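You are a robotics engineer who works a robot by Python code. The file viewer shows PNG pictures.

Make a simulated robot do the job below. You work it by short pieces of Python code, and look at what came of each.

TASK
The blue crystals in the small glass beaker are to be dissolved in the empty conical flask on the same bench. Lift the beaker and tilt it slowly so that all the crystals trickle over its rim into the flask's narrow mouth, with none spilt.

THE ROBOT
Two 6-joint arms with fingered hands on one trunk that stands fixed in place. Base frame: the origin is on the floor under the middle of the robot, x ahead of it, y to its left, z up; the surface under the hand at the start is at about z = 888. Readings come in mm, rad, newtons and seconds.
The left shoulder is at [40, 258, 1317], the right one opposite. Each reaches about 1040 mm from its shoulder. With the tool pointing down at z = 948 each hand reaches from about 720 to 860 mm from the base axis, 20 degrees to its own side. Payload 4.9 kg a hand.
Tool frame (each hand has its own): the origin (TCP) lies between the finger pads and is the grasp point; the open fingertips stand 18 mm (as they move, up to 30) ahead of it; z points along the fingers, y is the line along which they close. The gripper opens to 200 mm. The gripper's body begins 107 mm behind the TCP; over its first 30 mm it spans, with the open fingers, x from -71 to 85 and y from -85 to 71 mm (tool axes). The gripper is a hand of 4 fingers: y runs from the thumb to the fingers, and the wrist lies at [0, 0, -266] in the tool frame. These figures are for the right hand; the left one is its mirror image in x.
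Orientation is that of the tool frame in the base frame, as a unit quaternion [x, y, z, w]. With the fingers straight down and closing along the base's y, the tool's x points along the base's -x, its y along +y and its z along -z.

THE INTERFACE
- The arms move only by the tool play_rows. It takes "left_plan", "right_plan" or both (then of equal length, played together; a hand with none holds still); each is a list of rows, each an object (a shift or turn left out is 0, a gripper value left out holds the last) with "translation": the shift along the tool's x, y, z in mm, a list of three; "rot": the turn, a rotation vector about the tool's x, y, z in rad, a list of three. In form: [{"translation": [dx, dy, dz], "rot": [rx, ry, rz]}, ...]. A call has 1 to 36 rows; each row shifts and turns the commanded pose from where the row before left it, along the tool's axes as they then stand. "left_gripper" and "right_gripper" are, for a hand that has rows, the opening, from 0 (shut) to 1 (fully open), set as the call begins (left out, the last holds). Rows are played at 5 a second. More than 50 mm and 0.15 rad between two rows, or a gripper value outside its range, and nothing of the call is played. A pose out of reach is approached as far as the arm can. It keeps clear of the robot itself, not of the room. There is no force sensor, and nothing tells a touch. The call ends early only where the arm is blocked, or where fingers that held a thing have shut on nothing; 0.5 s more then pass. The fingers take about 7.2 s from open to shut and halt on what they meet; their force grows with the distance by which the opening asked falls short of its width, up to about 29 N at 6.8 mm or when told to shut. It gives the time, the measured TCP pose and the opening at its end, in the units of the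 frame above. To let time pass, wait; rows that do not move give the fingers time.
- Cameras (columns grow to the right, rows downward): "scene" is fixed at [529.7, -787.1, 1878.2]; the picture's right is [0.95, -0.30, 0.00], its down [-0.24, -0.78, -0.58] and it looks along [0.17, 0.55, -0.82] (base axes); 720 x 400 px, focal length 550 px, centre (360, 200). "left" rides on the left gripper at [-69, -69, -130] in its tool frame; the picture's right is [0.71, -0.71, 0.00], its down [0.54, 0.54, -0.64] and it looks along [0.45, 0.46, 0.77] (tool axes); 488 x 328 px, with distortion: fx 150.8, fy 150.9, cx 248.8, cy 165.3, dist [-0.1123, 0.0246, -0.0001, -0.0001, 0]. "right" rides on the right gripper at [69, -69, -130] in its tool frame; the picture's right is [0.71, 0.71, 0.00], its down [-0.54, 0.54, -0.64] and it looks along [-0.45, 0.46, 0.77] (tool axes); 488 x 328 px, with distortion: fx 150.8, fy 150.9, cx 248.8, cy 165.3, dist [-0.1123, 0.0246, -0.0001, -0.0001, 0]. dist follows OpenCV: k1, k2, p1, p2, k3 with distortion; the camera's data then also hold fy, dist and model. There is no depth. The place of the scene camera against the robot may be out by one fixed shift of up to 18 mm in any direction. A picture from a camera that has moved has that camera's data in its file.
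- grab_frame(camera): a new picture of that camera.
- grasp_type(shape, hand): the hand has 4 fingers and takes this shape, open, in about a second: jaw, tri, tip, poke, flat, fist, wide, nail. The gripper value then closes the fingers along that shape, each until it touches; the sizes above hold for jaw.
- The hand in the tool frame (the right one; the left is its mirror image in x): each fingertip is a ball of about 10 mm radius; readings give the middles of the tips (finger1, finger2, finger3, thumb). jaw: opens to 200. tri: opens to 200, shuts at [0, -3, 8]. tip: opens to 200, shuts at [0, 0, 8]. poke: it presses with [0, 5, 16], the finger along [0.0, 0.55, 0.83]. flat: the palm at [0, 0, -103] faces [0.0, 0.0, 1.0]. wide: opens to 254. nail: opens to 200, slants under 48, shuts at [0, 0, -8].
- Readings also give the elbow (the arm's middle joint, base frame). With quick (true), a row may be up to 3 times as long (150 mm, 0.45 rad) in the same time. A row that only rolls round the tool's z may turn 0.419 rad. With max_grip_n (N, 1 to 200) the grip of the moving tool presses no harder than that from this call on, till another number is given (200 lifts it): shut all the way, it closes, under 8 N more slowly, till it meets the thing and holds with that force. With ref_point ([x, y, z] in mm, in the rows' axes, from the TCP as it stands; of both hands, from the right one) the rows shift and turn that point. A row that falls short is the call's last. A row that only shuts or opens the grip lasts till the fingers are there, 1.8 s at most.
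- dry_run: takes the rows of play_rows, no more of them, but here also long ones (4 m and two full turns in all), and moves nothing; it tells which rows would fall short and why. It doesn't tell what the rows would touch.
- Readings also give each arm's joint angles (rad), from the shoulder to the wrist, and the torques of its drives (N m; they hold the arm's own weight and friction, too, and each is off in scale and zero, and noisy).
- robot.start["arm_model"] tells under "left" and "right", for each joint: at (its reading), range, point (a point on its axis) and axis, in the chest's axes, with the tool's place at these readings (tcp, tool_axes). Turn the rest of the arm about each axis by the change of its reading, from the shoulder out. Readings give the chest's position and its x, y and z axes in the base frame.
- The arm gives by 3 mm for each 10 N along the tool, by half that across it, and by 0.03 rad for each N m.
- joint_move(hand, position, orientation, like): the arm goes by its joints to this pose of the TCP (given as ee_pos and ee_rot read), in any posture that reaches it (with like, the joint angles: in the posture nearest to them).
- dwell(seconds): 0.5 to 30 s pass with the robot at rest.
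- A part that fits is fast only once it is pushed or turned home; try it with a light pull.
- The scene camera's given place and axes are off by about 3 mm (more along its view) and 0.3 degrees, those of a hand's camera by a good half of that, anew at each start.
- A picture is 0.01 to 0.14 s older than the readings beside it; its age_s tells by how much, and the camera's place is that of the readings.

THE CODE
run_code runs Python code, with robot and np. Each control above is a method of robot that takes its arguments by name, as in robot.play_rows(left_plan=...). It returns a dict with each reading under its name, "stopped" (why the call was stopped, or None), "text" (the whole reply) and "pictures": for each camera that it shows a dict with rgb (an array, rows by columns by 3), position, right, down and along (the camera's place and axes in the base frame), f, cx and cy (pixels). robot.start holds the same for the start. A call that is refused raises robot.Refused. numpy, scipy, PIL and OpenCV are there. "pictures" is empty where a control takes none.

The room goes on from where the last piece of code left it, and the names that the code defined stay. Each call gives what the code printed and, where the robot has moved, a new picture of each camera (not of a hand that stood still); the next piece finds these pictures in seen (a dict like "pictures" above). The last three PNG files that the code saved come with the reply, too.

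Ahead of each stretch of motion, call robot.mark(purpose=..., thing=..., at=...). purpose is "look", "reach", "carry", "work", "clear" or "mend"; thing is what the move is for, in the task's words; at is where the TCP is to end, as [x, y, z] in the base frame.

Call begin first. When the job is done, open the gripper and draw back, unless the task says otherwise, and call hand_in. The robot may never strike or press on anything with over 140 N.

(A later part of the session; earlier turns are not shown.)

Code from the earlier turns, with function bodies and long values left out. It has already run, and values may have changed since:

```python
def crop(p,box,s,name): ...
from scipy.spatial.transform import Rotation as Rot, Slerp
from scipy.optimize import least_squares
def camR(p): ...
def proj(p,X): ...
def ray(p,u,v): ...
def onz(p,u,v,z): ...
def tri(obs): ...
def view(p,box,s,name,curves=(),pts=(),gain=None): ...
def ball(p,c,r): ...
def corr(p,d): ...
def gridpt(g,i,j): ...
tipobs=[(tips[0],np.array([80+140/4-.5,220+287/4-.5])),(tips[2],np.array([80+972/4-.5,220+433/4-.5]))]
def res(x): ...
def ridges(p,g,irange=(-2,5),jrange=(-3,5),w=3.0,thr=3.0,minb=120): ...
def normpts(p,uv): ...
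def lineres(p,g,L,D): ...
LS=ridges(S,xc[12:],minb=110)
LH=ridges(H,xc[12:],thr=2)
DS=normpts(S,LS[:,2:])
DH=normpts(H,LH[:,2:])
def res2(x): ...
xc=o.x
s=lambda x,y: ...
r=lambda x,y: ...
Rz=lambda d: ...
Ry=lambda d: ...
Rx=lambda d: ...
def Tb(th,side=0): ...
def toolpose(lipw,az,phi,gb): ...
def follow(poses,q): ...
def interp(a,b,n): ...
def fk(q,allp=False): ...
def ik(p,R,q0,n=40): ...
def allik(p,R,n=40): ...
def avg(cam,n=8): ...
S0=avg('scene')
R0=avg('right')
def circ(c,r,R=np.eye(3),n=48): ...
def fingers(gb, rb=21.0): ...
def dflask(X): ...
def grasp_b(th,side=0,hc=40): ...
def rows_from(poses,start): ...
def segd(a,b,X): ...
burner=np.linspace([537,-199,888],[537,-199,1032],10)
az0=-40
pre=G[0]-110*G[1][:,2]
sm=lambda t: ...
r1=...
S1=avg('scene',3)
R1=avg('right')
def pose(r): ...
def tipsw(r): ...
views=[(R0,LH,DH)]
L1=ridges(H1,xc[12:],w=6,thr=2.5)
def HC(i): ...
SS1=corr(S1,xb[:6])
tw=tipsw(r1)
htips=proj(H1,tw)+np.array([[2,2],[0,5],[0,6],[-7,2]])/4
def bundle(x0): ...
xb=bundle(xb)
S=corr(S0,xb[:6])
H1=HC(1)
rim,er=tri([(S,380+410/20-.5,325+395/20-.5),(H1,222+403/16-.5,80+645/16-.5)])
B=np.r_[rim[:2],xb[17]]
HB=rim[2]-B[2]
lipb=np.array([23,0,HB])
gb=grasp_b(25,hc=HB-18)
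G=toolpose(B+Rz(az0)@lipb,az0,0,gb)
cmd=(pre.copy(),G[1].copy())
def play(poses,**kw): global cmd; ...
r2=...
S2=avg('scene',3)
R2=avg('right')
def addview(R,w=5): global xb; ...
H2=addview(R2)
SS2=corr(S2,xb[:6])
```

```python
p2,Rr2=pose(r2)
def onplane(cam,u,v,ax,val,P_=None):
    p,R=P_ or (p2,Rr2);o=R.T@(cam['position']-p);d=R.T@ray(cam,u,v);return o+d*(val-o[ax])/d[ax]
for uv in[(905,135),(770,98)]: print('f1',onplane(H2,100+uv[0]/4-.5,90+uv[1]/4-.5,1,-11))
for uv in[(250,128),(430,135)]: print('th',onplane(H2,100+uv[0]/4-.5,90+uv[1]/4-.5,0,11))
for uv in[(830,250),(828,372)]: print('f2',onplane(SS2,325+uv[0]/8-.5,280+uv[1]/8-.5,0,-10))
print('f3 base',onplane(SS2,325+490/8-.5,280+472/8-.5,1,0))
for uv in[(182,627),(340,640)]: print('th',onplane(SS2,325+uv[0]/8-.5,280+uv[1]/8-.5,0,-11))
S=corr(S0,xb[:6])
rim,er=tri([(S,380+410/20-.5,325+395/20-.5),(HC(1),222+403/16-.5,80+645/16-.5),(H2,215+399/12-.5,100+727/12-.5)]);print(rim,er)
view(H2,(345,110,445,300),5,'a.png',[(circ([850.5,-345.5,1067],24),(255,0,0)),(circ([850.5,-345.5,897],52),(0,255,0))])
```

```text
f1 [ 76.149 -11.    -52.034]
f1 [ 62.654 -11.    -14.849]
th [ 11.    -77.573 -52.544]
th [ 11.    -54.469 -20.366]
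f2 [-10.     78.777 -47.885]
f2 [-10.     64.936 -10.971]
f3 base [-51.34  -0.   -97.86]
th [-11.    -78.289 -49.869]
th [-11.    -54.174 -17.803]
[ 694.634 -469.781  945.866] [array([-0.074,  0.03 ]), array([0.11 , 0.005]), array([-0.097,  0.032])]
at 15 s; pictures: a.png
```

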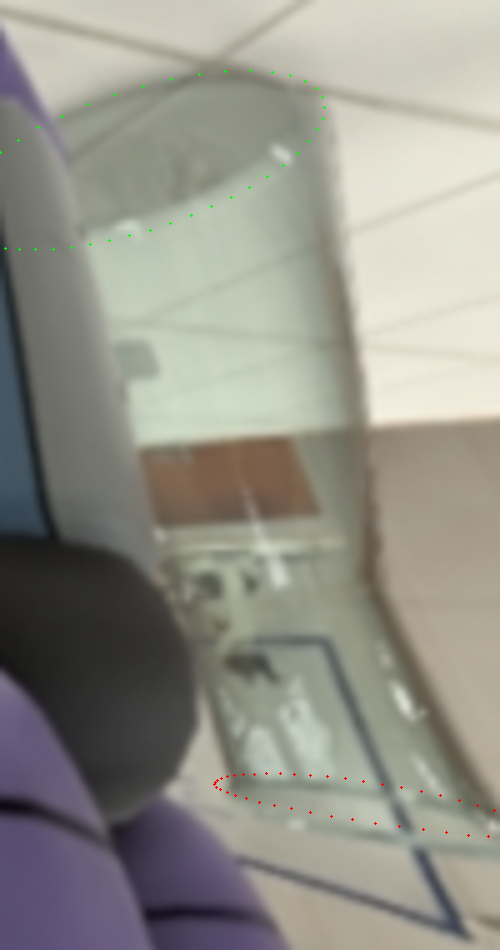

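```python
B=np.r_[rim[:2],xb[17]];HB=rim[2]-B[2];lipb=np.array([23,0,HB]);F=np.array([850,-346.5,1069.])
def grasp_b(th,side=0,hc=40):
    R=Tb(th,side);return np.array([0,0,hc])-8*R[:,2],R
def fingers(gb,rb=20.5):
    out=[]
    for d in np.array([[1,0,0],[0,1,0],[-1,0,0],[0,-1,0.]]):
        for r in np.arange(50,20,-.1):
            tip=d*r+[0,0,8]
            if np.hypot(*(gb[0]+gb[1]@tip)[:2])<=rb+10: break
        k=[tip,d*(r+21)+[0,0,-12],d*(56+r/2)+[0,0,-47],d*51+[0,0,-98]]
        out.append(np.concatenate([np.linspace(k[i],k[i+1],14) for i in range(3)]))
    return np.array(out)
frad=np.r_[np.linspace(10,12,14),np.full(28,13)]
bk=np.concatenate([circ([0,0,z],20.5 if z<HB else 23,n=36) for z in np.linspace(0,HB,20)])
for th,hc_ in[(15,25),(15,30),(20,24),(20,30),(25,24),(25,28),(25,32),(25,37)]:
    g_=grasp_b(th,hc=hc_);fg=fingers(g_);row=[]
    for ph in(70,80,90,100,110,120,130,140):
        for gap in range(0,60):
            lw=F+[8,0,gap];p,R=toolpose(lw,180,ph,g_)
            c=min((dflask(f@R.T+p)-frad).min() for f in fg);cb=dflask((bk-lipb)@(Rz(180)@Ry(ph)).T+lw).min()
            if c>3 and cb>3 and gap>32*np.tan(np.radians(90-ph)): break
        row.append(gap)
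    print(th,hc_,row,(g_[0]+fg[:,0]@g_[1].T)[:,2])
```

```text
15 25 [17, 16, 16, 15, 14, 13, 11, 8] [19.327 30.673 30.673 19.327]
15 30 [17, 17, 17, 17, 17, 17, 17, 16] [24.327 35.673 35.673 24.327]
20 24 [15, 14, 13, 13, 13, 12, 11, 10] [16.406 31.594 31.594 16.406]
20 30 [15, 14, 15, 16, 16, 17, 17, 17] [22.406 37.594 37.594 22.406]
25 24 [13, 11, 11, 11, 12, 12, 12, 12] [14.467 33.533 33.533 14.467]
25 28 [14, 12, 12, 13, 14, 14, 15, 16] [18.467 37.533 37.533 18.467]
25 32 [14, 13, 13, 13, 15, 17, 18, 19] [22.467 41.533 41.533 22.467]
25 37 [13, 13, 13, 14, 16, 19, 21, 23] [27.467 46.533 46.533 27.467]
at 15 s; pictures: none, as the robot has not moved
```

```python
gb=grasp_b(23,hc=28)
G=toolpose(B+Rz(az0)@lipb,az0,0,gb);print(G[0])
robot.mark(purpose='reach',thing='small glass beaker',at=G[0].tolist())
def ease(a,b,n):
    sl=Slerp([0,1],Rot.from_matrix([a[1],b[1]]))
    return [(a[0]+(b[0]-a[0])*sm(t),sl(sm(t)).as_matrix()) for t in np.linspace(0,1,n+1)[1:]]
Gc=(G[0]+[0.4,0.3,-0.2],G[1])
r3=play(ease(cmd,Gc,4),right_gripper=0.29)
r3=play([cmd]*3,right_gripper=0.0,max_grip_n=10)
```

```text
[ 692.239 -467.772  925.889]
t 16.7 stopped None pos [ 692.1 -466.3  925.6] err [-0.539  1.172 -0.089] [-0.002 -0.003 -0.001] grip 57.0
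 tips [[37.6, -0.1, 7.6], [0.1, 38.0, 7.7], [-39.1, 0.1, 8.8], [0.3, -37.8, 7.4]] 
 q [0.51, 0.335, 0.0, 1.508, 0.784, -2.089, 0.527] tq [26.41, 8.38, 0.56, 12.48, -0.26, 0.13, 0.12] elbow [239.0, -379.1, 1025.8]
t 18.2 stopped None pos [ 692.  -466.3  925.7] err [-0.639  1.172  0.011] [-0.002 -0.003 -0.001] grip 40.9
 tips [[31.6, -0.1, 7.5], [-0.7, 29.5, 7.9], [-29.3, -0.3, 7.8], [0.1, -29.3, 8.7]] 
 q [0.508, 0.335, 0.0, 1.508, 0.784, -2.089, 0.527] tq [26.78, 8.4, 0.65, 11.94, -0.19, 0.14, 0.06] elbow [239.0, -379.1, 1025.8]
at 18 s; pictures: scene, right
```

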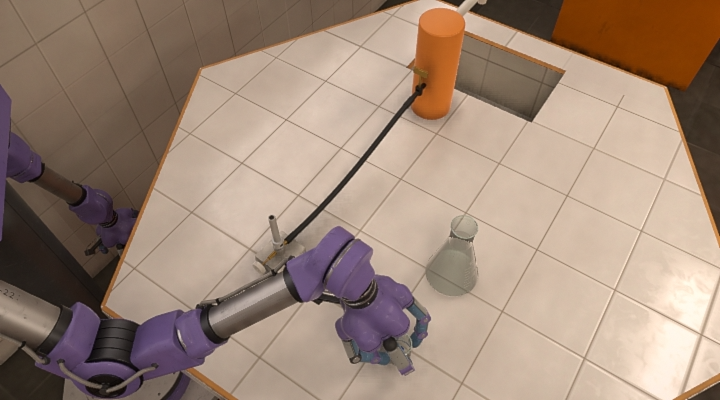

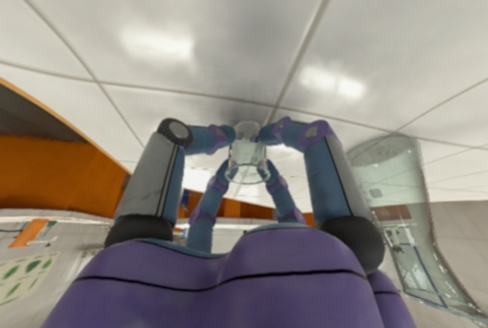

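```python
R3=avg('right');H3=addview(R3)
rr=robot.grab_frame(camera='scene');print(rr.keys(),rr['text'][:1500])
view(H3,(205,105,292,200),10,'a.png',[(circ(B+[0,0,HB],23),(255,0,0)),(circ(B+[0,0,2],20.5),(0,255,0))])
view(H3,(205,105,292,200),10,'b.png')
view(H3,(345,125,488,328),5,'c.png',[(circ(F,24),(255,0,0)),(circ([F[0],F[1],897],52),(0,255,0))])
```

```text
right noise 1.201498167985823
129
[[  -4.357   -2.649    6.274   -0.001   -0.001    0.006]
 [   1.348    0.975    0.097   -0.003    0.001   -0.004]
 [ 682.327 -422.489    0.672  164.12   164.202  890.511]
 [   0.594    0.561    0.096    0.002    0.001    0.   ]
 [  -0.828   -0.119    0.327   -0.       0.       0.   ]
 [   0.333    0.025   -0.379   -0.001   -0.      -0.   ]
 [   0.575   -0.132   -0.782   -0.001   -0.      -0.   ]] 144.1267352951072
dict_keys(['stopped', 'text', 'taken', 'pictures']) taken
at 18 s; pictures: a.png, b.png, c.png
```

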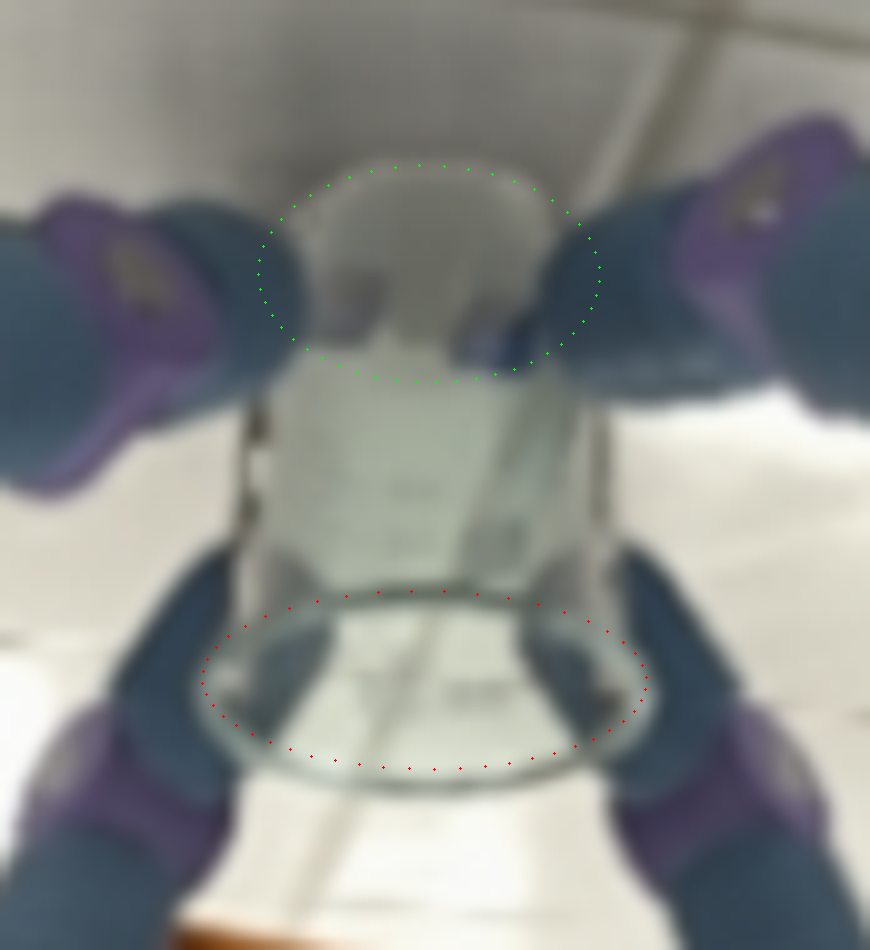

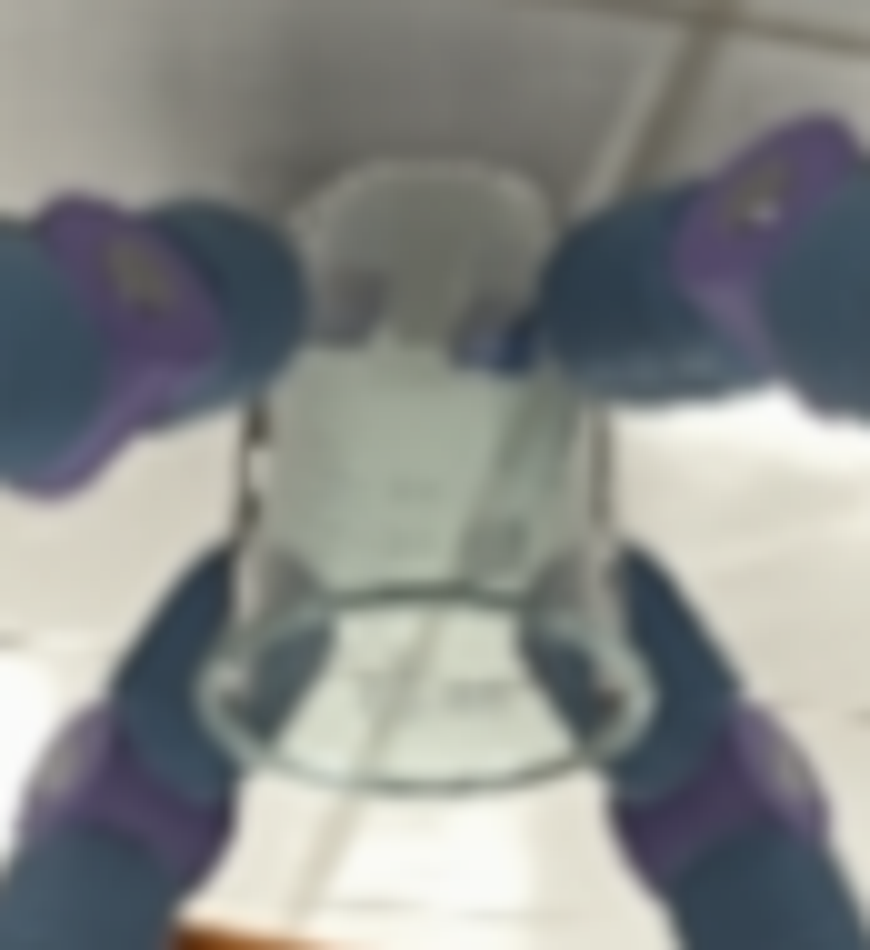

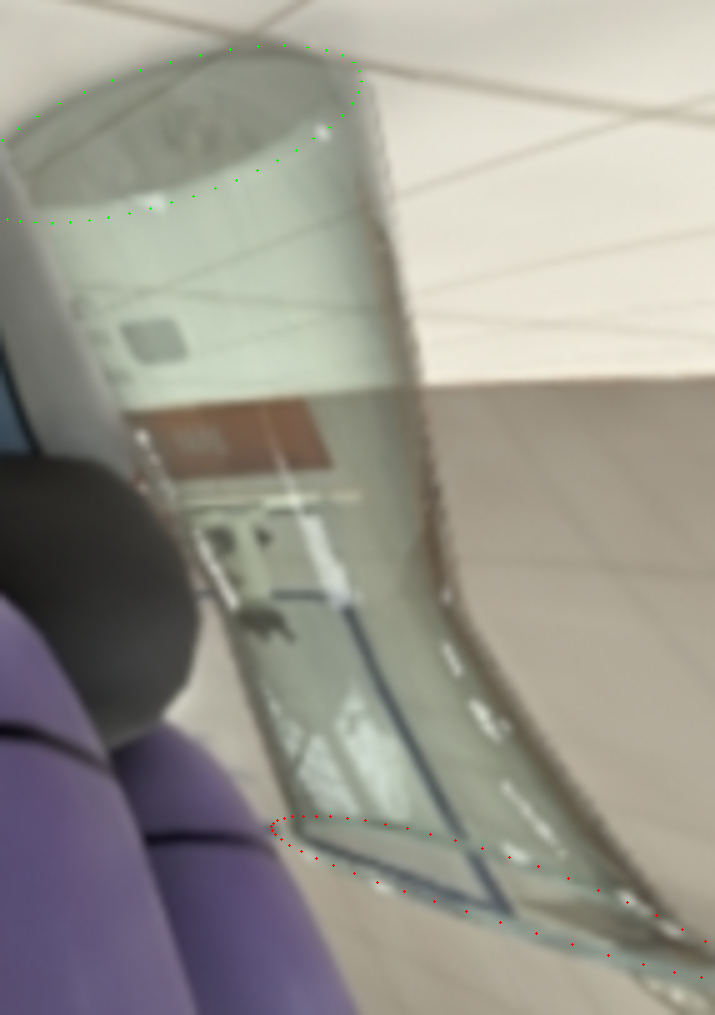

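```python
from scipy.spatial import cKDTree
def curvedist(cam,X,uv):
    c=proj(cam,X);i=cKDTree(c).query(uv)[1];t=c[(i+1)%len(c)]-c[i-1];t/=np.linalg.norm(t,axis=1)[:,None]
    d=uv-c[i];return d[:,0]*t[:,1]-d[:,1]*t[:,0]
def px(box,s,pts): return np.array(pts)/s+np.array(box[:2])-.5
# flask rim
fo=[(corr(S0,xb[:6]),px((420,208),10,[(310,180),(345,103),(430,76),(530,115),(576,200),(540,278),(460,303),(370,273),(325,225)])),
    (H3,px((345,125),5,[(281,832),(340,821),(440,838),(540,868),(630,899),(674,926),(381,885),(480,917),(600,952),(690,975)]))]
def fitF():
    o=least_squares(lambda x:np.concatenate([curvedist(c,circ(x[:3],x[3],n=720),uv) for c,uv in fo]),np.r_[F,23]);print('flask',o.x,np.abs(o.fun).max());return o.x
fx=fitF();F=fx[:3]
# beaker rim radius from the free view
uv2=px((215,100),12,[(400,621),(400,834),(160,725),(640,725),(250,641),(550,642),(250,812),(550,813)])
o=least_squares(lambda x:curvedist(HC(2),circ(B+[0,0,HB+x[1]],x[0],n=720),uv2),[22,0]);print('rim r',o.x,o.fun);RR_=o.x[0]
def toolcam(Hc,r):
    p,R=pose(r);q=dict(Hc);q['position']=R.T@(Hc['position']-p)
    for k in('right','down','along'): q[k]=R.T@Hc[k]
    return q
TCAM=toolcam(corr(R2,xb[6:12]),r2);print(TCAM['position'],toolcam(corr(R3,xb[6:12]),r3)['position'])
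def bpose(x):
    # x: lean, side lean, grip height, dx, dy -> tool pose in the beaker frame
    R=Tb(x[0],x[1]);return np.array([x[3],x[4],x[2]])-8*R[:,2],R
def intool(g,X): return (X-g[0])@g[1]
def fitB(uv,x0=[23,0,28,0,0]):
    o=least_squares(lambda x:np.r_[curvedist(TCAM,intool(bpose(x),circ([0,0,HB],RR_,n=720)),uv)/.25,(x[3]-.5)/.8,(x[4]+.3)/.8],x0);print('beaker',o.x,np.abs(o.fun).max());return o.x
xg=fitB(px((205,105),10,[(430,594),(430,787),(204,693),(650,697),(300,612),(560,615),(290,768),(570,771)]))
def carry(g,azp,lp,phe,n):
    p,R=cmd;Rb=R@g[1].T;l0=p+Rb@(lipb-g[0]);a0,f0,s0=Rot.from_matrix(Rb).as_euler('ZYX',degrees=True);print('start',l0,a0,f0,s0)
    out=[]
    for t in np.linspace(0,1,n+1)[1:]:
        l=l0+(lp-l0)*np.array([sm((t-.33)/.67),sm((t-.33)/.67),sm(t/.8)])
        Rb=Rz(a0+(azp-a0)*sm((t-.08)/.8))@Ry(f0+(phe-f0)*sm((t-.15)/.85))@Rx(s0*(1-sm(t)))
        out.append((l+Rb@(g[0]-lipb),Rb@g[1]))
    return out
def check(ps,g,q,every=3):
    fg=fingers(g)
    for i,((p,R),(q,e)) in enumerate(zip(ps,follow(ps,q))):
        if i%every==every-1 or e>1:
            a=fk(q,True)[2]
            print(i,p.round(),q.round(2),round(e,1),'burner',round(segd(a[3],a[5],burner)),'elbow',a[3].round(),'fing',round(min((dflask(f@R.T+p)-frad).min() for f in fg),1),'bk',round(dflask(intool(g,bk)@R.T+p).min(),1))
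    rw=rows_from(ps,cmd);print('max step',max(np.linalg.norm(r['translation']) for r in rw),max(np.linalg.norm(r['rot']) for r in rw))
azp=-158;ud=Rz(azp)[:,0]
ps=carry(bpose(xg),azp,F+[0,0,45]-5*ud,58,36);check(ps,bpose(xg),r3['right_joint angles'])
```

```text
flask [ 850.182 -345.864 1069.144   23.216] 1.0646552973501036
rim r [22.185  1.407] [ 0.154  0.096  0.156 -0.085 -0.048 -0.151 -0.043 -0.098]
[  69.375  -66.945 -130.437] [  67.932  -67.599 -130.572]
beaker [20.18  -0.221 25.238  1.166 -0.633] 1.2754430001303239
start [ 710.937 -482.151  949.468] -39.99999999999999 -2.8198628485617134 0.2208753268410459
2 [ 693. -467.  931.] [ 0.52  0.34  0.    1.51  0.8  -2.11  0.54] 0.0 burner 222 elbow [ 243. -382. 1027.] fing 98.5 bk 125.2
5 [ 694. -466.  944.] [ 0.55  0.32  0.    1.51  0.8  -2.17  0.63] 0.0 burner 219 elbow [ 253. -376. 1031.] fing 101.6 bk 124.5
8 [ 696. -463.  965.] [ 0.63  0.29  0.    1.44  0.83 -2.33  0.86] 0.0 burner 215 elbow [ 279. -364. 1047.] fing 106.2 bk 124.6
11 [ 701. -458.  991.] [ 0.76  0.27  0.    1.32  0.97 -2.54  1.23] 0.0 burner 220 elbow [ 313. -356. 1079.] fing 90.9 bk 124.0
14 [ 715. -447. 1020.] [ 0.92  0.26  0.    1.12  1.17 -2.72  1.66] 0.0 burner 236 elbow [ 348. -355. 1125.] fing 61.4 bk 111.8
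17 [ 741. -430. 1049.] [ 1.08  0.27  0.    0.91  1.26 -2.69  1.97] 0.0 burner 259 elbow [ 374. -357. 1176.] fing 36.5 bk 84.9
20 [ 773. -410. 1076.] [ 1.18  0.28  0.    0.79  1.25 -2.51  2.16] 0.0 burner 280 elbow [ 385. -360. 1210.] fing 29.7 bk 44.6
23 [ 807. -390. 1099.] [ 1.19  0.28  0.    0.81  1.22 -2.31  2.33] 0.0 burner 283 elbow [ 386. -361. 1213.] fing 23.9 bk 14.3
26 [ 838. -370. 1114.] [ 1.14  0.27  0.    0.91  1.14 -2.12  2.46] 0.0 burner 272 elbow [ 382. -357. 1196.] fing 22.2 bk 6.2
29 [ 863. -352. 1120.] [ 1.09  0.24  0.    0.99  1.05 -1.96  2.52] 0.0 burner 256 elbow [ 377. -348. 1178.] fing 23.2 bk 12.8
32 [ 879. -337. 1122.] [ 1.07  0.23  0.    1.01  1.01 -1.84  2.49] 0.0 burner 247 elbow [ 375. -343. 1170.] fing 24.0 bk 25.2
35 [ 884. -331. 1123.] [ 1.06  0.22  0.    1.01  1.   -1.8   2.47] 0.0 burner 244 elbow [ 374. -341. 1167.] fing 25.2 bk 30.6
max step 15.828446770412953 0.11811918957120758
at 18 s; pictures: none, as the robot has not moved
```

```python
g=bpose(xg);Gc=cmd;Gmeas=pose(r3)
robot.mark(purpose='carry',thing='small glass beaker',at=toolpose(F+[0,0,45]-5*ud,azp,58,g)[0].tolist())
r4=play(ease(cmd,(cmd[0]+[0,0,55],cmd[1]),7))
R4=avg('right')
def showB(R,g,name,box=(205,105,292,200),s=10,extra=()):
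    c=dict(TCAM);c['rgb']=R['rgb']
    view(c,box,s,name,[(intool(g,circ([0,0,HB],RR_)),(255,0,0)),(intool(g,circ([0,0,2],20.5)),(0,255,0))]+list(extra))
showB(R4,g,'a.png')
```

```text
t 20.0 stopped None pos [ 691.6 -468.3  979.1] err [-1.039 -0.828 -1.589] [-0.003  0.003  0.002] grip 40.6
 tips [[31.6, -0.1, 7.5], [-0.7, 29.5, 7.9], [-29.3, -0.3, 7.8], [0.1, -29.3, 8.7]] 
 q [0.576, 0.351, 0.0, 1.546, 0.902, -2.264, 0.618] tq [28.26, 8.09, 0.39, 11.62, -0.23, 0.02, 0.12] elbow [257.9, -385.4, 1041.1]
right noise 3.111058503949359
at 20 s; pictures: scene, right, a.png
```

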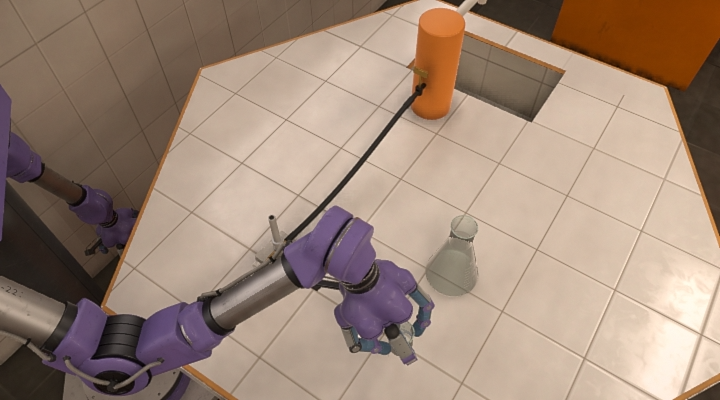

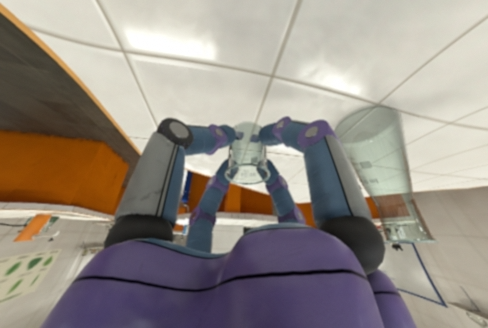

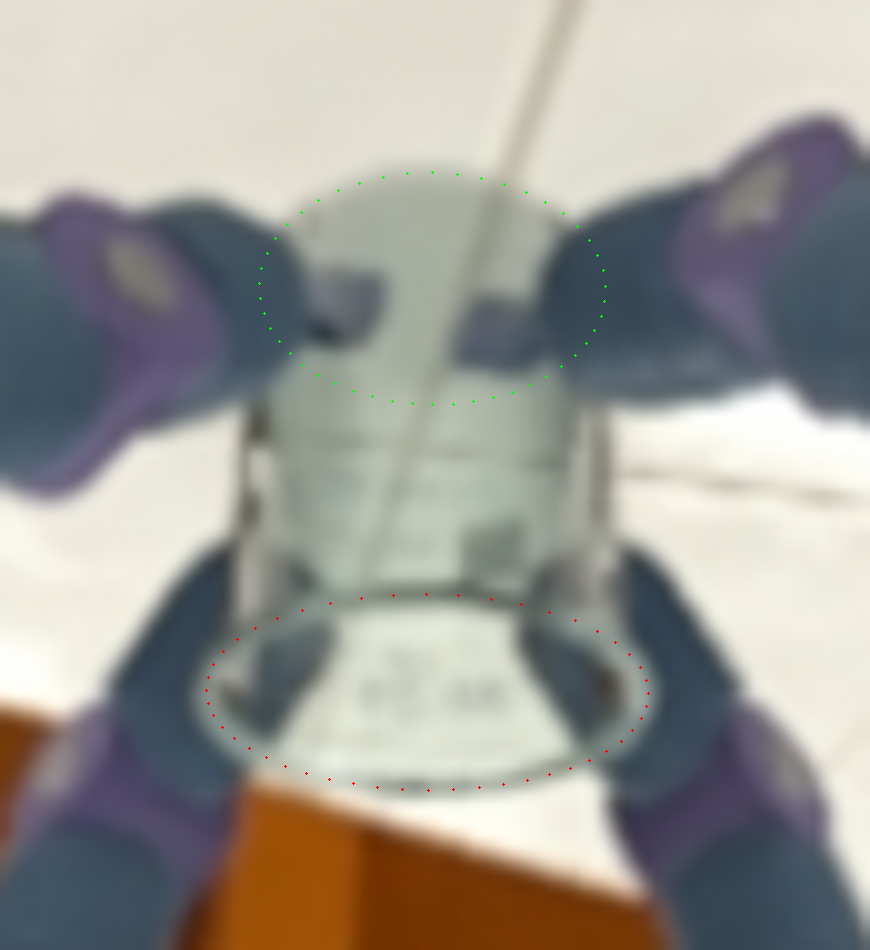

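```python
H4=addview(R4)
view(H4,(330,100,450,260),6,'a.png',[(circ(F,23.2),(255,0,0)),(circ([F[0],F[1],897],52),(0,255,0))])
def carry(g,azp,lp,phe,n):
    p,R=cmd;Rb=R@g[1].T;l0=p+Rb@(lipb-g[0]);a0,f0,s0=Rot.from_matrix(Rb).as_euler('ZYX',degrees=True)
    out=[]
    for t in np.linspace(0,1,n+1)[1:]:
        l=l0+(lp-l0)*np.array([sm((t-.28)/.72),sm((t-.28)/.72),sm(t/.62)])+[0,0,20*(sm(t/.62)-sm((t-.62)/.38))]
        Rb=Rz(a0+(azp-a0)*sm(t/.9))@Ry(f0+(phe-f0)*sm(t))@Rx(s0*(1-sm(t)))
        out.append((l+Rb@(g[0]-lipb),Rb@g[1]))
    return out
ps=carry(g,azp,F+[0,0,42]-2*ud,56,36);check(ps,g,r4['right_joint angles'],2)
print(robot.dry_run(right_plan=rows_from(ps,cmd))['text'])
for a in(-150,-158,-165):
    print(a);check([toolpose(F+[0,0,15]-8*Rz(a)[:,0],a,ph,g) for ph in range(70,141,10)],g,[1.06,0.22,0,1.01,1,-1.8,2.47],1)
```

```text
150
[[  -4.222   -2.694    5.683   -0.001   -0.001    0.006]
 [   1.429    0.977   -0.31    -0.004    0.      -0.004]
 [ 682.558 -422.591    0.672  164.24   164.319  890.327]
 [   0.58     0.583    0.195    0.002    0.001    0.   ]
 [  -0.778   -0.109    0.757    0.       0.       0.   ]
 [   0.355   -0.011    0.163   -0.001   -0.      -0.   ]
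 [   0.589   -0.168   -0.222   -0.001    0.      -0.   ]
 [  -0.097   -0.051   -1.898   -0.001   -0.001   -0.001]] 173.11371896157456
1 [ 693. -467.  984.] [ 0.59  0.35  0.    1.54  0.92 -2.3   0.66] 0.0 burner 238 elbow [ 264. -385. 1043.] fing 108.5 bk 133.3
3 [ 693. -465.  992.] [ 0.63  0.33  0.    1.51  0.95 -2.37  0.75] 0.0 burner 237 elbow [ 275. -380. 1051.] fing 108.4 bk 134.1
5 [ 695. -463. 1005.] [ 0.69  0.31  0.    1.46  1.01 -2.49  0.91] 0.0 burner 237 elbow [ 292. -374. 1064.] fing 109.2 bk 134.9
7 [ 697. -460. 1021.] [ 0.77  0.3   0.    1.39  1.11 -2.63  1.14] 0.0 burner 239 elbow [ 312. -369. 1083.] fing 110.8 bk 135.3
9 [ 700. -457. 1039.] [ 0.85  0.29  0.    1.3   1.27 -2.81  1.43] 0.0 burner 245 elbow [ 331. -366. 1106.] fing 95.3 bk 134.7
10 [ 702. -455. 1049.] [ 0.9   0.29  0.    1.24  1.38 -2.86  1.61] 15.5 burner 249 elbow [ 341. -366. 1119.] fing 88.3 bk 133.4
11 [ 706. -452. 1058.] [ 0.95  0.29  0.    1.18  1.53 -2.86  1.82] 57.3 burner 255 elbow [ 351. -365. 1137.] fing 81.9 bk 130.2
12 [ 711. -448. 1068.] [ 1.75  0.37  0.    0.25  2.86 -2.86  3.  ] 553.4 burner 455 elbow [ 377. -394. 1411.] fing 76.9 bk 125.3
13 [ 718. -444. 1077.] [ 2.05  0.45  0.    0.16  2.86 -2.86  3.  ] 702.2 burner 561 elbow [ 324. -420. 1502.] fing 73.1 bk 116.6
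14 [ 725. -439. 1086.] [ 1.89  0.48  0.    0.36  2.86 -2.86  3.  ] 628.4 burner 517 elbow [ 344. -432. 1452.] fing 69.4 bk 105.9
15 [ 733. -433. 1095.] [ 1.86  0.46  0.    0.15  2.86 -2.86  3.  ] 537.5 burner 504 elbow [ 353. -423. 1444.] fing 65.3 bk 94.1
16 [ 743. -427. 1102.] [ 1.69  0.48  0.    0.49  2.86 -2.86  3.  ] 510.8 burner 458 elbow [ 367. -429. 1389.] fing 62.4 bk 82.4
17 [ 752. -421. 1110.] [ 1.62  0.44  0.    0.41  2.86 -2.86  3.  ] 437.5 burner 430 elbow [ 377. -416. 1367.] fing 61.8 bk 71.3
18 [ 762. -415. 1116.] [ 1.95  0.44  0.    0.03  2.79 -2.86  2.97] 473.0 burner 529 elbow [ 343. -416. 1473.] fing 60.1 bk 61.5
19 [ 773. -408. 1121.] [ 1.6   0.45  0.    0.45  2.86 -2.86  3.  ] 484.9 burner 426 elbow [ 376. -419. 1360.] fing 56.5 bk 53.5
21 [ 794. -396. 1127.] [ 1.23  0.29  0.    0.8   1.33 -2.46  2.3 ] 0.0 burner 298 elbow [ 389. -366. 1230.] fing 53.1 bk 44.4
23 [ 814. -383. 1129.] [ 1.21  0.29  0.    0.84  1.27 -2.32  2.37] 0.0 burner 291 elbow [ 387. -364. 1220.] fing 51.3 bk 31.3
25 [ 833. -371. 1129.] [ 1.17  0.28  0.    0.89  1.2  -2.18  2.44] 0.0 burner 280 elbow [ 384. -360. 1207.] fing 38.9 bk 21.0
27 [ 849. -360. 1127.] [ 1.13  0.26  0.    0.94  1.12 -2.07  2.49] 0.0 burner 269 elbow [ 382. -354. 1194.] fing 30.9 bk 21.1
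29 [ 863. -350. 1125.] [ 1.1   0.24  0.    0.98  1.06 -1.97  2.51] 0.0 burner 258 elbow [ 379. -347. 1183.] fing 27.8 bk 17.8
31 [ 873. -341. 1122.] [ 1.08  0.23  0.    0.99  1.02 -1.9   2.51] 0.0 burner 250 elbow [ 378. -342. 1176.] fing 24.0 bk 20.2
33 [ 880. -335. 1120.] [ 1.08  0.22  0.    0.99  1.   -1.85  2.49] 0.0 burner 246 elbow [ 377. -340. 1173.] fing 21.8 bk 23.9
35 [ 882. -332. 1119.] [ 1.07  0.22  0.    0.99  0.99 -1.83  2.48] 0.0 burner 245 elbow [ 377. -339. 1172.] fing 21.0 bk 25.0
max step 13.490316699879902 0.10425570377286851
right hand would fall short: row 12, 13, 14, 15, 16 (row 12: joint 5 at its end (1 is at the shoulder); short by 12.0 mm and 0.105 rad; another posture of the arm reaches the last pose)
right fingertips at the last pose, as now bent (base frame): [[911.0, -344.0, 1125.0], [879.0, -356.0, 1100.0], [863.0, -318.0, 1101.0], [895.0, -305.0, 1125.0]]
-150
0 [ 882. -327. 1100.] [ 0.9   0.3   0.    1.11  1.19 -1.58  2.21] 0.0 burner 247 elbow [ 342. -368. 1122.] fing 2.3 bk 11.1
1 [ 880. -328. 1104.] [ 0.79  0.35  0.    1.21  1.28 -1.37  2.1 ] 0.0 burner 253 elbow [ 314. -386. 1094.] fing 2.9 bk 14.5
2 [ 876. -330. 1109.] [ 0.69  0.39  0.    1.26  1.39 -1.16  1.94] 0.0 burner 259 elbow [ 287. -399. 1072.] fing 2.8 bk 17.6
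3 [ 872. -332. 1112.] [ 0.61  0.41  0.    1.28  1.55 -0.96  1.72] 0.0 burner 260 elbow [ 265. -406. 1056.] fing 2.9 bk 20.1
4 [ 868. -335. 1115.] [ 0.56  0.41  0.    1.25  1.82 -0.82  1.41] 0.0 burner 256 elbow [ 251. -406. 1044.] fing 3.0 bk 20.8
5 [ 863. -338. 1117.] [ 0.54  0.39  0.    1.18  2.18 -0.77  1.03] 0.0 burner 250 elbow [ 245. -400. 1037.] fing 3.0 bk 20.7
6 [ 858. -341. 1118.] [ 0.55  0.36  0.    1.06  2.55 -0.86  0.7 ] 0.0 burner 242 elbow [ 251. -388. 1035.] fing 3.1 bk 20.6
7 [ 853. -343. 1117.] [ 0.6   0.31  0.    0.88  2.86 -1.06  0.5 ] 1.2 burner 229 elbow [ 268. -374. 1043.] fing 3.3 bk 20.3
max step 264.631653246422 2.180008083568832
-158
0 [ 885. -331. 1100.] [ 0.86  0.28  0.    1.19  1.04 -1.53  2.35] 0.0 burner 235 elbow [ 335. -360. 1109.] fing 2.3 bk 11.1
1 [ 882. -332. 1104.] [ 0.75  0.32  0.    1.3   1.1  -1.31  2.25] 0.0 burner 239 elbow [ 306. -376. 1079.] fing 2.9 bk 14.5
2 [ 878. -334. 1109.] [ 0.64  0.36  0.    1.36  1.17 -1.08  2.11] 0.0 burner 242 elbow [ 277. -388. 1057.] fing 2.8 bk 17.6
3 [ 874. -336. 1112.] [ 0.56  0.38  0.    1.38  1.29 -0.84  1.9 ] 0.0 burner 240 elbow [ 253. -395. 1040.] fing 2.9 bk 20.1
4 [ 869. -338. 1115.] [ 0.5   0.38  0.    1.36  1.55 -0.64  1.55] 0.0 burner 235 elbow [ 236. -395. 1028.] fing 3.0 bk 20.8
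5 [ 864. -340. 1117.] [ 0.47  0.36  0.    1.29  2.01 -0.56  1.04] 0.0 burner 228 elbow [ 229. -389. 1020.] fing 3.0 bk 20.7
6 [ 859. -342. 1118.] [ 0.48  0.33  0.    1.18  2.53 -0.64  0.56] 0.0 burner 222 elbow [ 233. -378. 1018.] fing 3.1 bk 20.6
7 [ 853. -344. 1117.] [ 0.52  0.29  0.    1.01  2.86 -0.87  0.3 ] 9.6 burner 211 elbow [ 248. -364. 1023.] fing 3.3 bk 20.3
max step 263.89414502725566 2.284802891984765
-165
0 [ 886. -336. 1100.] [ 0.84  0.25  0.    1.25  0.91 -1.51  2.47] 0.0 burner 223 elbow [ 332. -350. 1100.] fing 2.3 bk 11.1
1 [ 883. -336. 1104.] [ 0.72  0.29  0.    1.36  0.93 -1.28  2.39] 0.0 burner 225 elbow [ 301. -364. 1069.] fing 2.9 bk 14.5
2 [ 880. -337. 1109.] [ 0.61  0.32  0.    1.43  0.96 -1.03  2.27] 0.0 burner 224 elbow [ 272. -375. 1046.] fing 2.8 bk 17.6
3 [ 875. -339. 1112.] [ 0.53  0.33  0.    1.45  1.02 -0.77  2.09] 0.0 burner 220 elbow [ 246. -381. 1029.] fing 2.9 bk 20.1
4 [ 870. -340. 1115.] [ 0.46  0.33  0.    1.43  1.23 -0.53  1.76] 0.0 burner 212 elbow [ 228. -381. 1016.] fing 3.0 bk 20.8
5 [ 865. -341. 1117.] [ 0.43  0.32  0.    1.36  1.8  -0.38  1.11] 0.0 burner 205 elbow [ 219. -375. 1009.] fing 3.0 bk 20.7
6 [ 859. -343. 1118.] [ 0.44  0.29  0.    1.25  2.55 -0.47  0.39] 0.0 burner 199 elbow [ 222. -365. 1007.] fing 3.1 bk 20.6
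7 [ 854. -344. 1117.] [ 0.48  0.25  0.    1.09  2.86 -0.73  0.09] 26.8 burner 192 elbow [ 236. -352. 1011.] fing 3.3 bk 20.3
max step 262.80652491934575 2.378068444530879
at 20 s; pictures: scene, a.png
```

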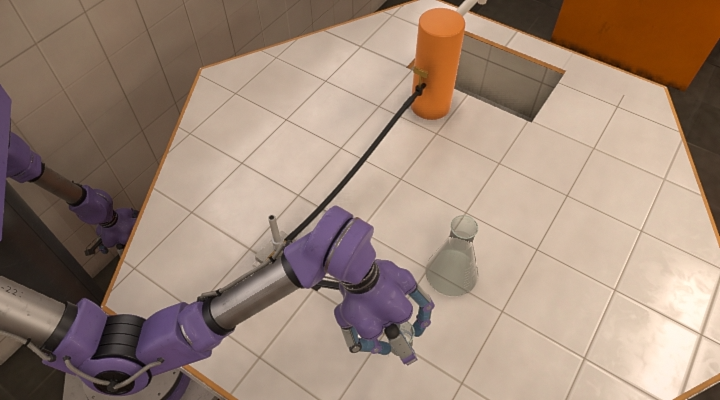

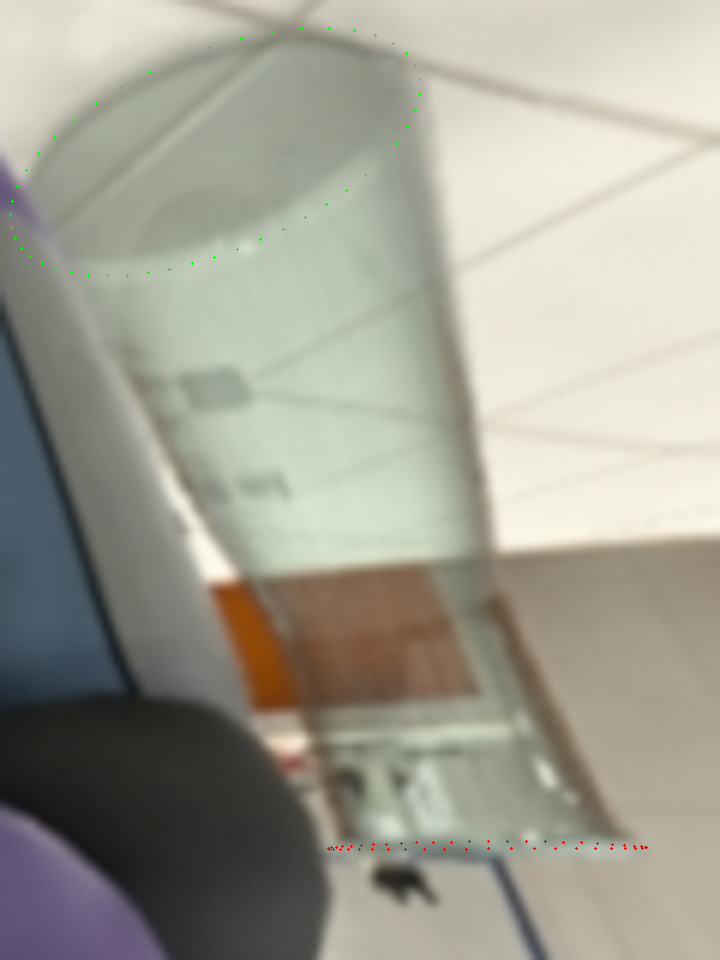

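```python
fo=[(corr(S0,xb[:6]),fo[0][1]),(HC(3),fo[1][1]),(H4,px((330,100),6,[(400,851),(480,853),(560,853)]))]
fx=fitF();F=fx[:3]+[0,0,0.5]
azp=-152;ud=Rz(azp)[:,0];vd=Rz(azp)[:,1]
def arc(a,b,n,lift=18):
    sl=Slerp([0,1],Rot.from_matrix([a[1],b[1]]))
    return [(a[0]+(b[0]-a[0])*np.array([sm((t-.18)/.82),sm((t-.18)/.82),sm(t/.6)])+[0,0,lift*(sm(t/.6)-sm((t-.6)/.4))],sl(sm(t)).as_matrix()) for t in np.linspace(0,1,n+1)[1:]]
E=toolpose(F+[0,0,42]-2*ud,azp,56,g)
ps=arc(cmd,E,34);check(ps,g,r4['right_joint angles'],2)
print('tilt',[round(np.degrees(np.arccos((R@g[1].T)[2,2]))) for p,R in ps])
d=robot.dry_run(right_plan=rows_from(ps,cmd));print(d['text'])
```

```text
flask [ 850.675 -345.919 1069.222   23.233] 1.1803597561984214
1 [ 693. -467.  985.] [ 0.58  0.35  0.    1.55  0.93 -2.29  0.65] 0.0 burner 241 elbow [ 262. -388. 1043.] fing 109.8 bk 134.0
3 [ 693. -467.  996.] [ 0.61  0.36  0.    1.54  0.99 -2.34  0.74] 0.0 burner 249 elbow [ 268. -391. 1050.] fing 112.2 bk 136.1
5 [ 693. -467. 1013.] [ 0.65  0.38  0.    1.53  1.08 -2.41  0.88] 0.0 burner 259 elbow [ 276. -396. 1060.] fing 117.5 bk 139.1
7 [ 695. -466. 1034.] [ 0.7   0.39  0.    1.51  1.19 -2.5   1.06] 0.0 burner 270 elbow [ 288. -400. 1074.] fing 122.2 bk 139.7
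9 [ 703. -460. 1057.] [ 0.77  0.39  0.    1.46  1.29 -2.59  1.26] 0.0 burner 277 elbow [ 304. -400. 1091.] fing 108.7 bk 134.5
11 [ 714. -452. 1080.] [ 0.84  0.38  0.    1.4   1.38 -2.64  1.46] 0.0 burner 282 elbow [ 321. -398. 1110.] fing 94.8 bk 120.6
13 [ 729. -441. 1101.] [ 0.91  0.37  0.    1.33  1.43 -2.66  1.64] 0.0 burner 284 elbow [ 336. -393. 1130.] fing 84.3 bk 99.6
15 [ 747. -428. 1119.] [ 0.98  0.36  0.    1.26  1.44 -2.62  1.78] 0.0 burner 285 elbow [ 350. -388. 1149.] fing 79.2 bk 80.8
17 [ 766. -414. 1131.] [ 1.03  0.34  0.    1.19  1.4  -2.54  1.9 ] 0.0 burner 284 elbow [ 360. -383. 1165.] fing 71.8 bk 66.8
19 [ 786. -399. 1137.] [ 1.07  0.32  0.    1.12  1.35 -2.43  1.99] 0.0 burner 283 elbow [ 367. -377. 1175.] fing 67.1 bk 56.7
21 [ 806. -384. 1137.] [ 1.09  0.31  0.    1.07  1.29 -2.31  2.07] 0.0 burner 279 elbow [ 371. -372. 1180.] fing 58.5 bk 39.8
23 [ 826. -370. 1134.] [ 1.1   0.29  0.    1.03  1.24 -2.19  2.15] 0.0 burner 274 elbow [ 374. -366. 1182.] fing 44.3 bk 26.4
25 [ 843. -357. 1131.] [ 1.1   0.27  0.    1.    1.18 -2.08  2.22] 0.0 burner 268 elbow [ 376. -359. 1183.] fing 31.9 bk 26.7
27 [ 858. -346. 1127.] [ 1.1   0.26  0.    0.97  1.14 -1.99  2.29] 0.0 burner 263 elbow [ 378. -353. 1183.] fing 28.1 bk 20.2
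29 [ 870. -337. 1123.] [ 1.1   0.24  0.    0.95  1.1  -1.91  2.34] 0.0 burner 258 elbow [ 379. -348. 1183.] fing 24.5 bk 20.2
31 [ 878. -331. 1121.] [ 1.1   0.23  0.    0.94  1.07 -1.87  2.37] 0.0 burner 254 elbow [ 380. -345. 1182.] fing 22.0 bk 23.9
33 [ 881. -329. 1119.] [ 1.1   0.23  0.    0.93  1.06 -1.85  2.38] 0.0 burner 253 elbow [ 380. -343. 1182.] fing 21.0 bk 25.0
max step 14.210414609716814 0.09352543317983876
tilt [3, 3, 2, 3, 3, 5, 6, 8, 10, 13, 15, 17, 20, 23, 25, 28, 31, 33, 36, 38, 41, 43, 45, 47, 49, 50, 51, 53, 54, 54, 55, 56, 56, 56]
every row is in reach
right fingertips at the last pose, as now bent (base frame): [[911.0, -338.0, 1126.0], [880.0, -353.0, 1101.0], [861.0, -317.0, 1101.0], [891.0, -300.0, 1125.0]]
at 20 s; pictures: scene
```

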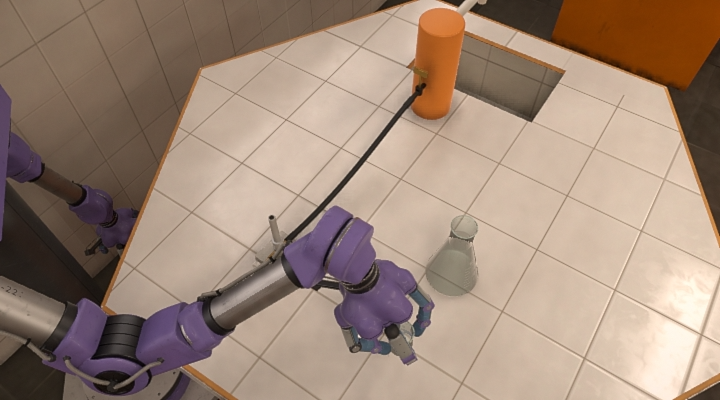

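```python
Lift=cmd
robot.mark(purpose='carry',thing='small glass beaker',at=E[0].tolist())
r5=play(ps)
R5=avg('right');S5=avg('scene',3)
H5=addview(R5)
def show(Hc,r,name,box=(185,105,312,250),s=7):
    p,R=pose(r)
    view(Hc,box,s,name,[(circ(F,23.2),(255,0,0)),(intool(g,circ([0,0,HB],RR_))@R.T+p,(255,255,0))])
show(H5,r5,'a.png');view(H5,(185,105,312,250),7,'b.png')
view(corr(S5,xb[:6]),(400,140,540,300),6,'c.png',[(circ(F,23.2),(255,0,0))]+[(ball(S,c,10),(0,255,0)) for c in tipsw(r5)])
```

```text
t 27.3 stopped None pos [ 881.4 -329.  1119.8] err [0.56  0.196 0.324] [ 0.002 -0.006 -0.002] grip 40.6
 tips [[29.4, 0.4, 7.8], [-0.7, 29.5, 7.9], [-29.3, -0.3, 7.8], [0.1, -29.3, 8.7]] 
 q [1.101, 0.23, 0.0, 0.935, 1.061, -1.84, 2.374] tq [37.4, 3.43, 0.58, 13.04, 0.8, 0.94, 0.15] elbow [378.1, -342.2, 1182.4]
right noise 4.093058616897253
scene noise 1.0795515922075507
289
[[  -3.784   -3.139    5.671   -0.      -0.002    0.004]
 [   1.816    0.937   -0.714   -0.003    0.002   -0.005]
 [ 682.534 -421.726    0.674  164.359  164.408  890.166]
 [   0.376    0.742    0.384    0.001    0.001   -0.   ]
 [  -0.883   -0.241    0.62    -0.       0.       0.001]
 [   0.343   -0.231    0.077   -0.001    0.       0.   ]
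 [   0.588   -0.41    -0.297   -0.001    0.       0.   ]
 [  -0.107   -0.232   -1.966   -0.001   -0.001   -0.001]
 [   1.134    0.268   -0.166    0.003    0.001   -0.001]] 216.86007976777577
at 27 s; pictures: scene, right, a.png, b.png, c.png
```

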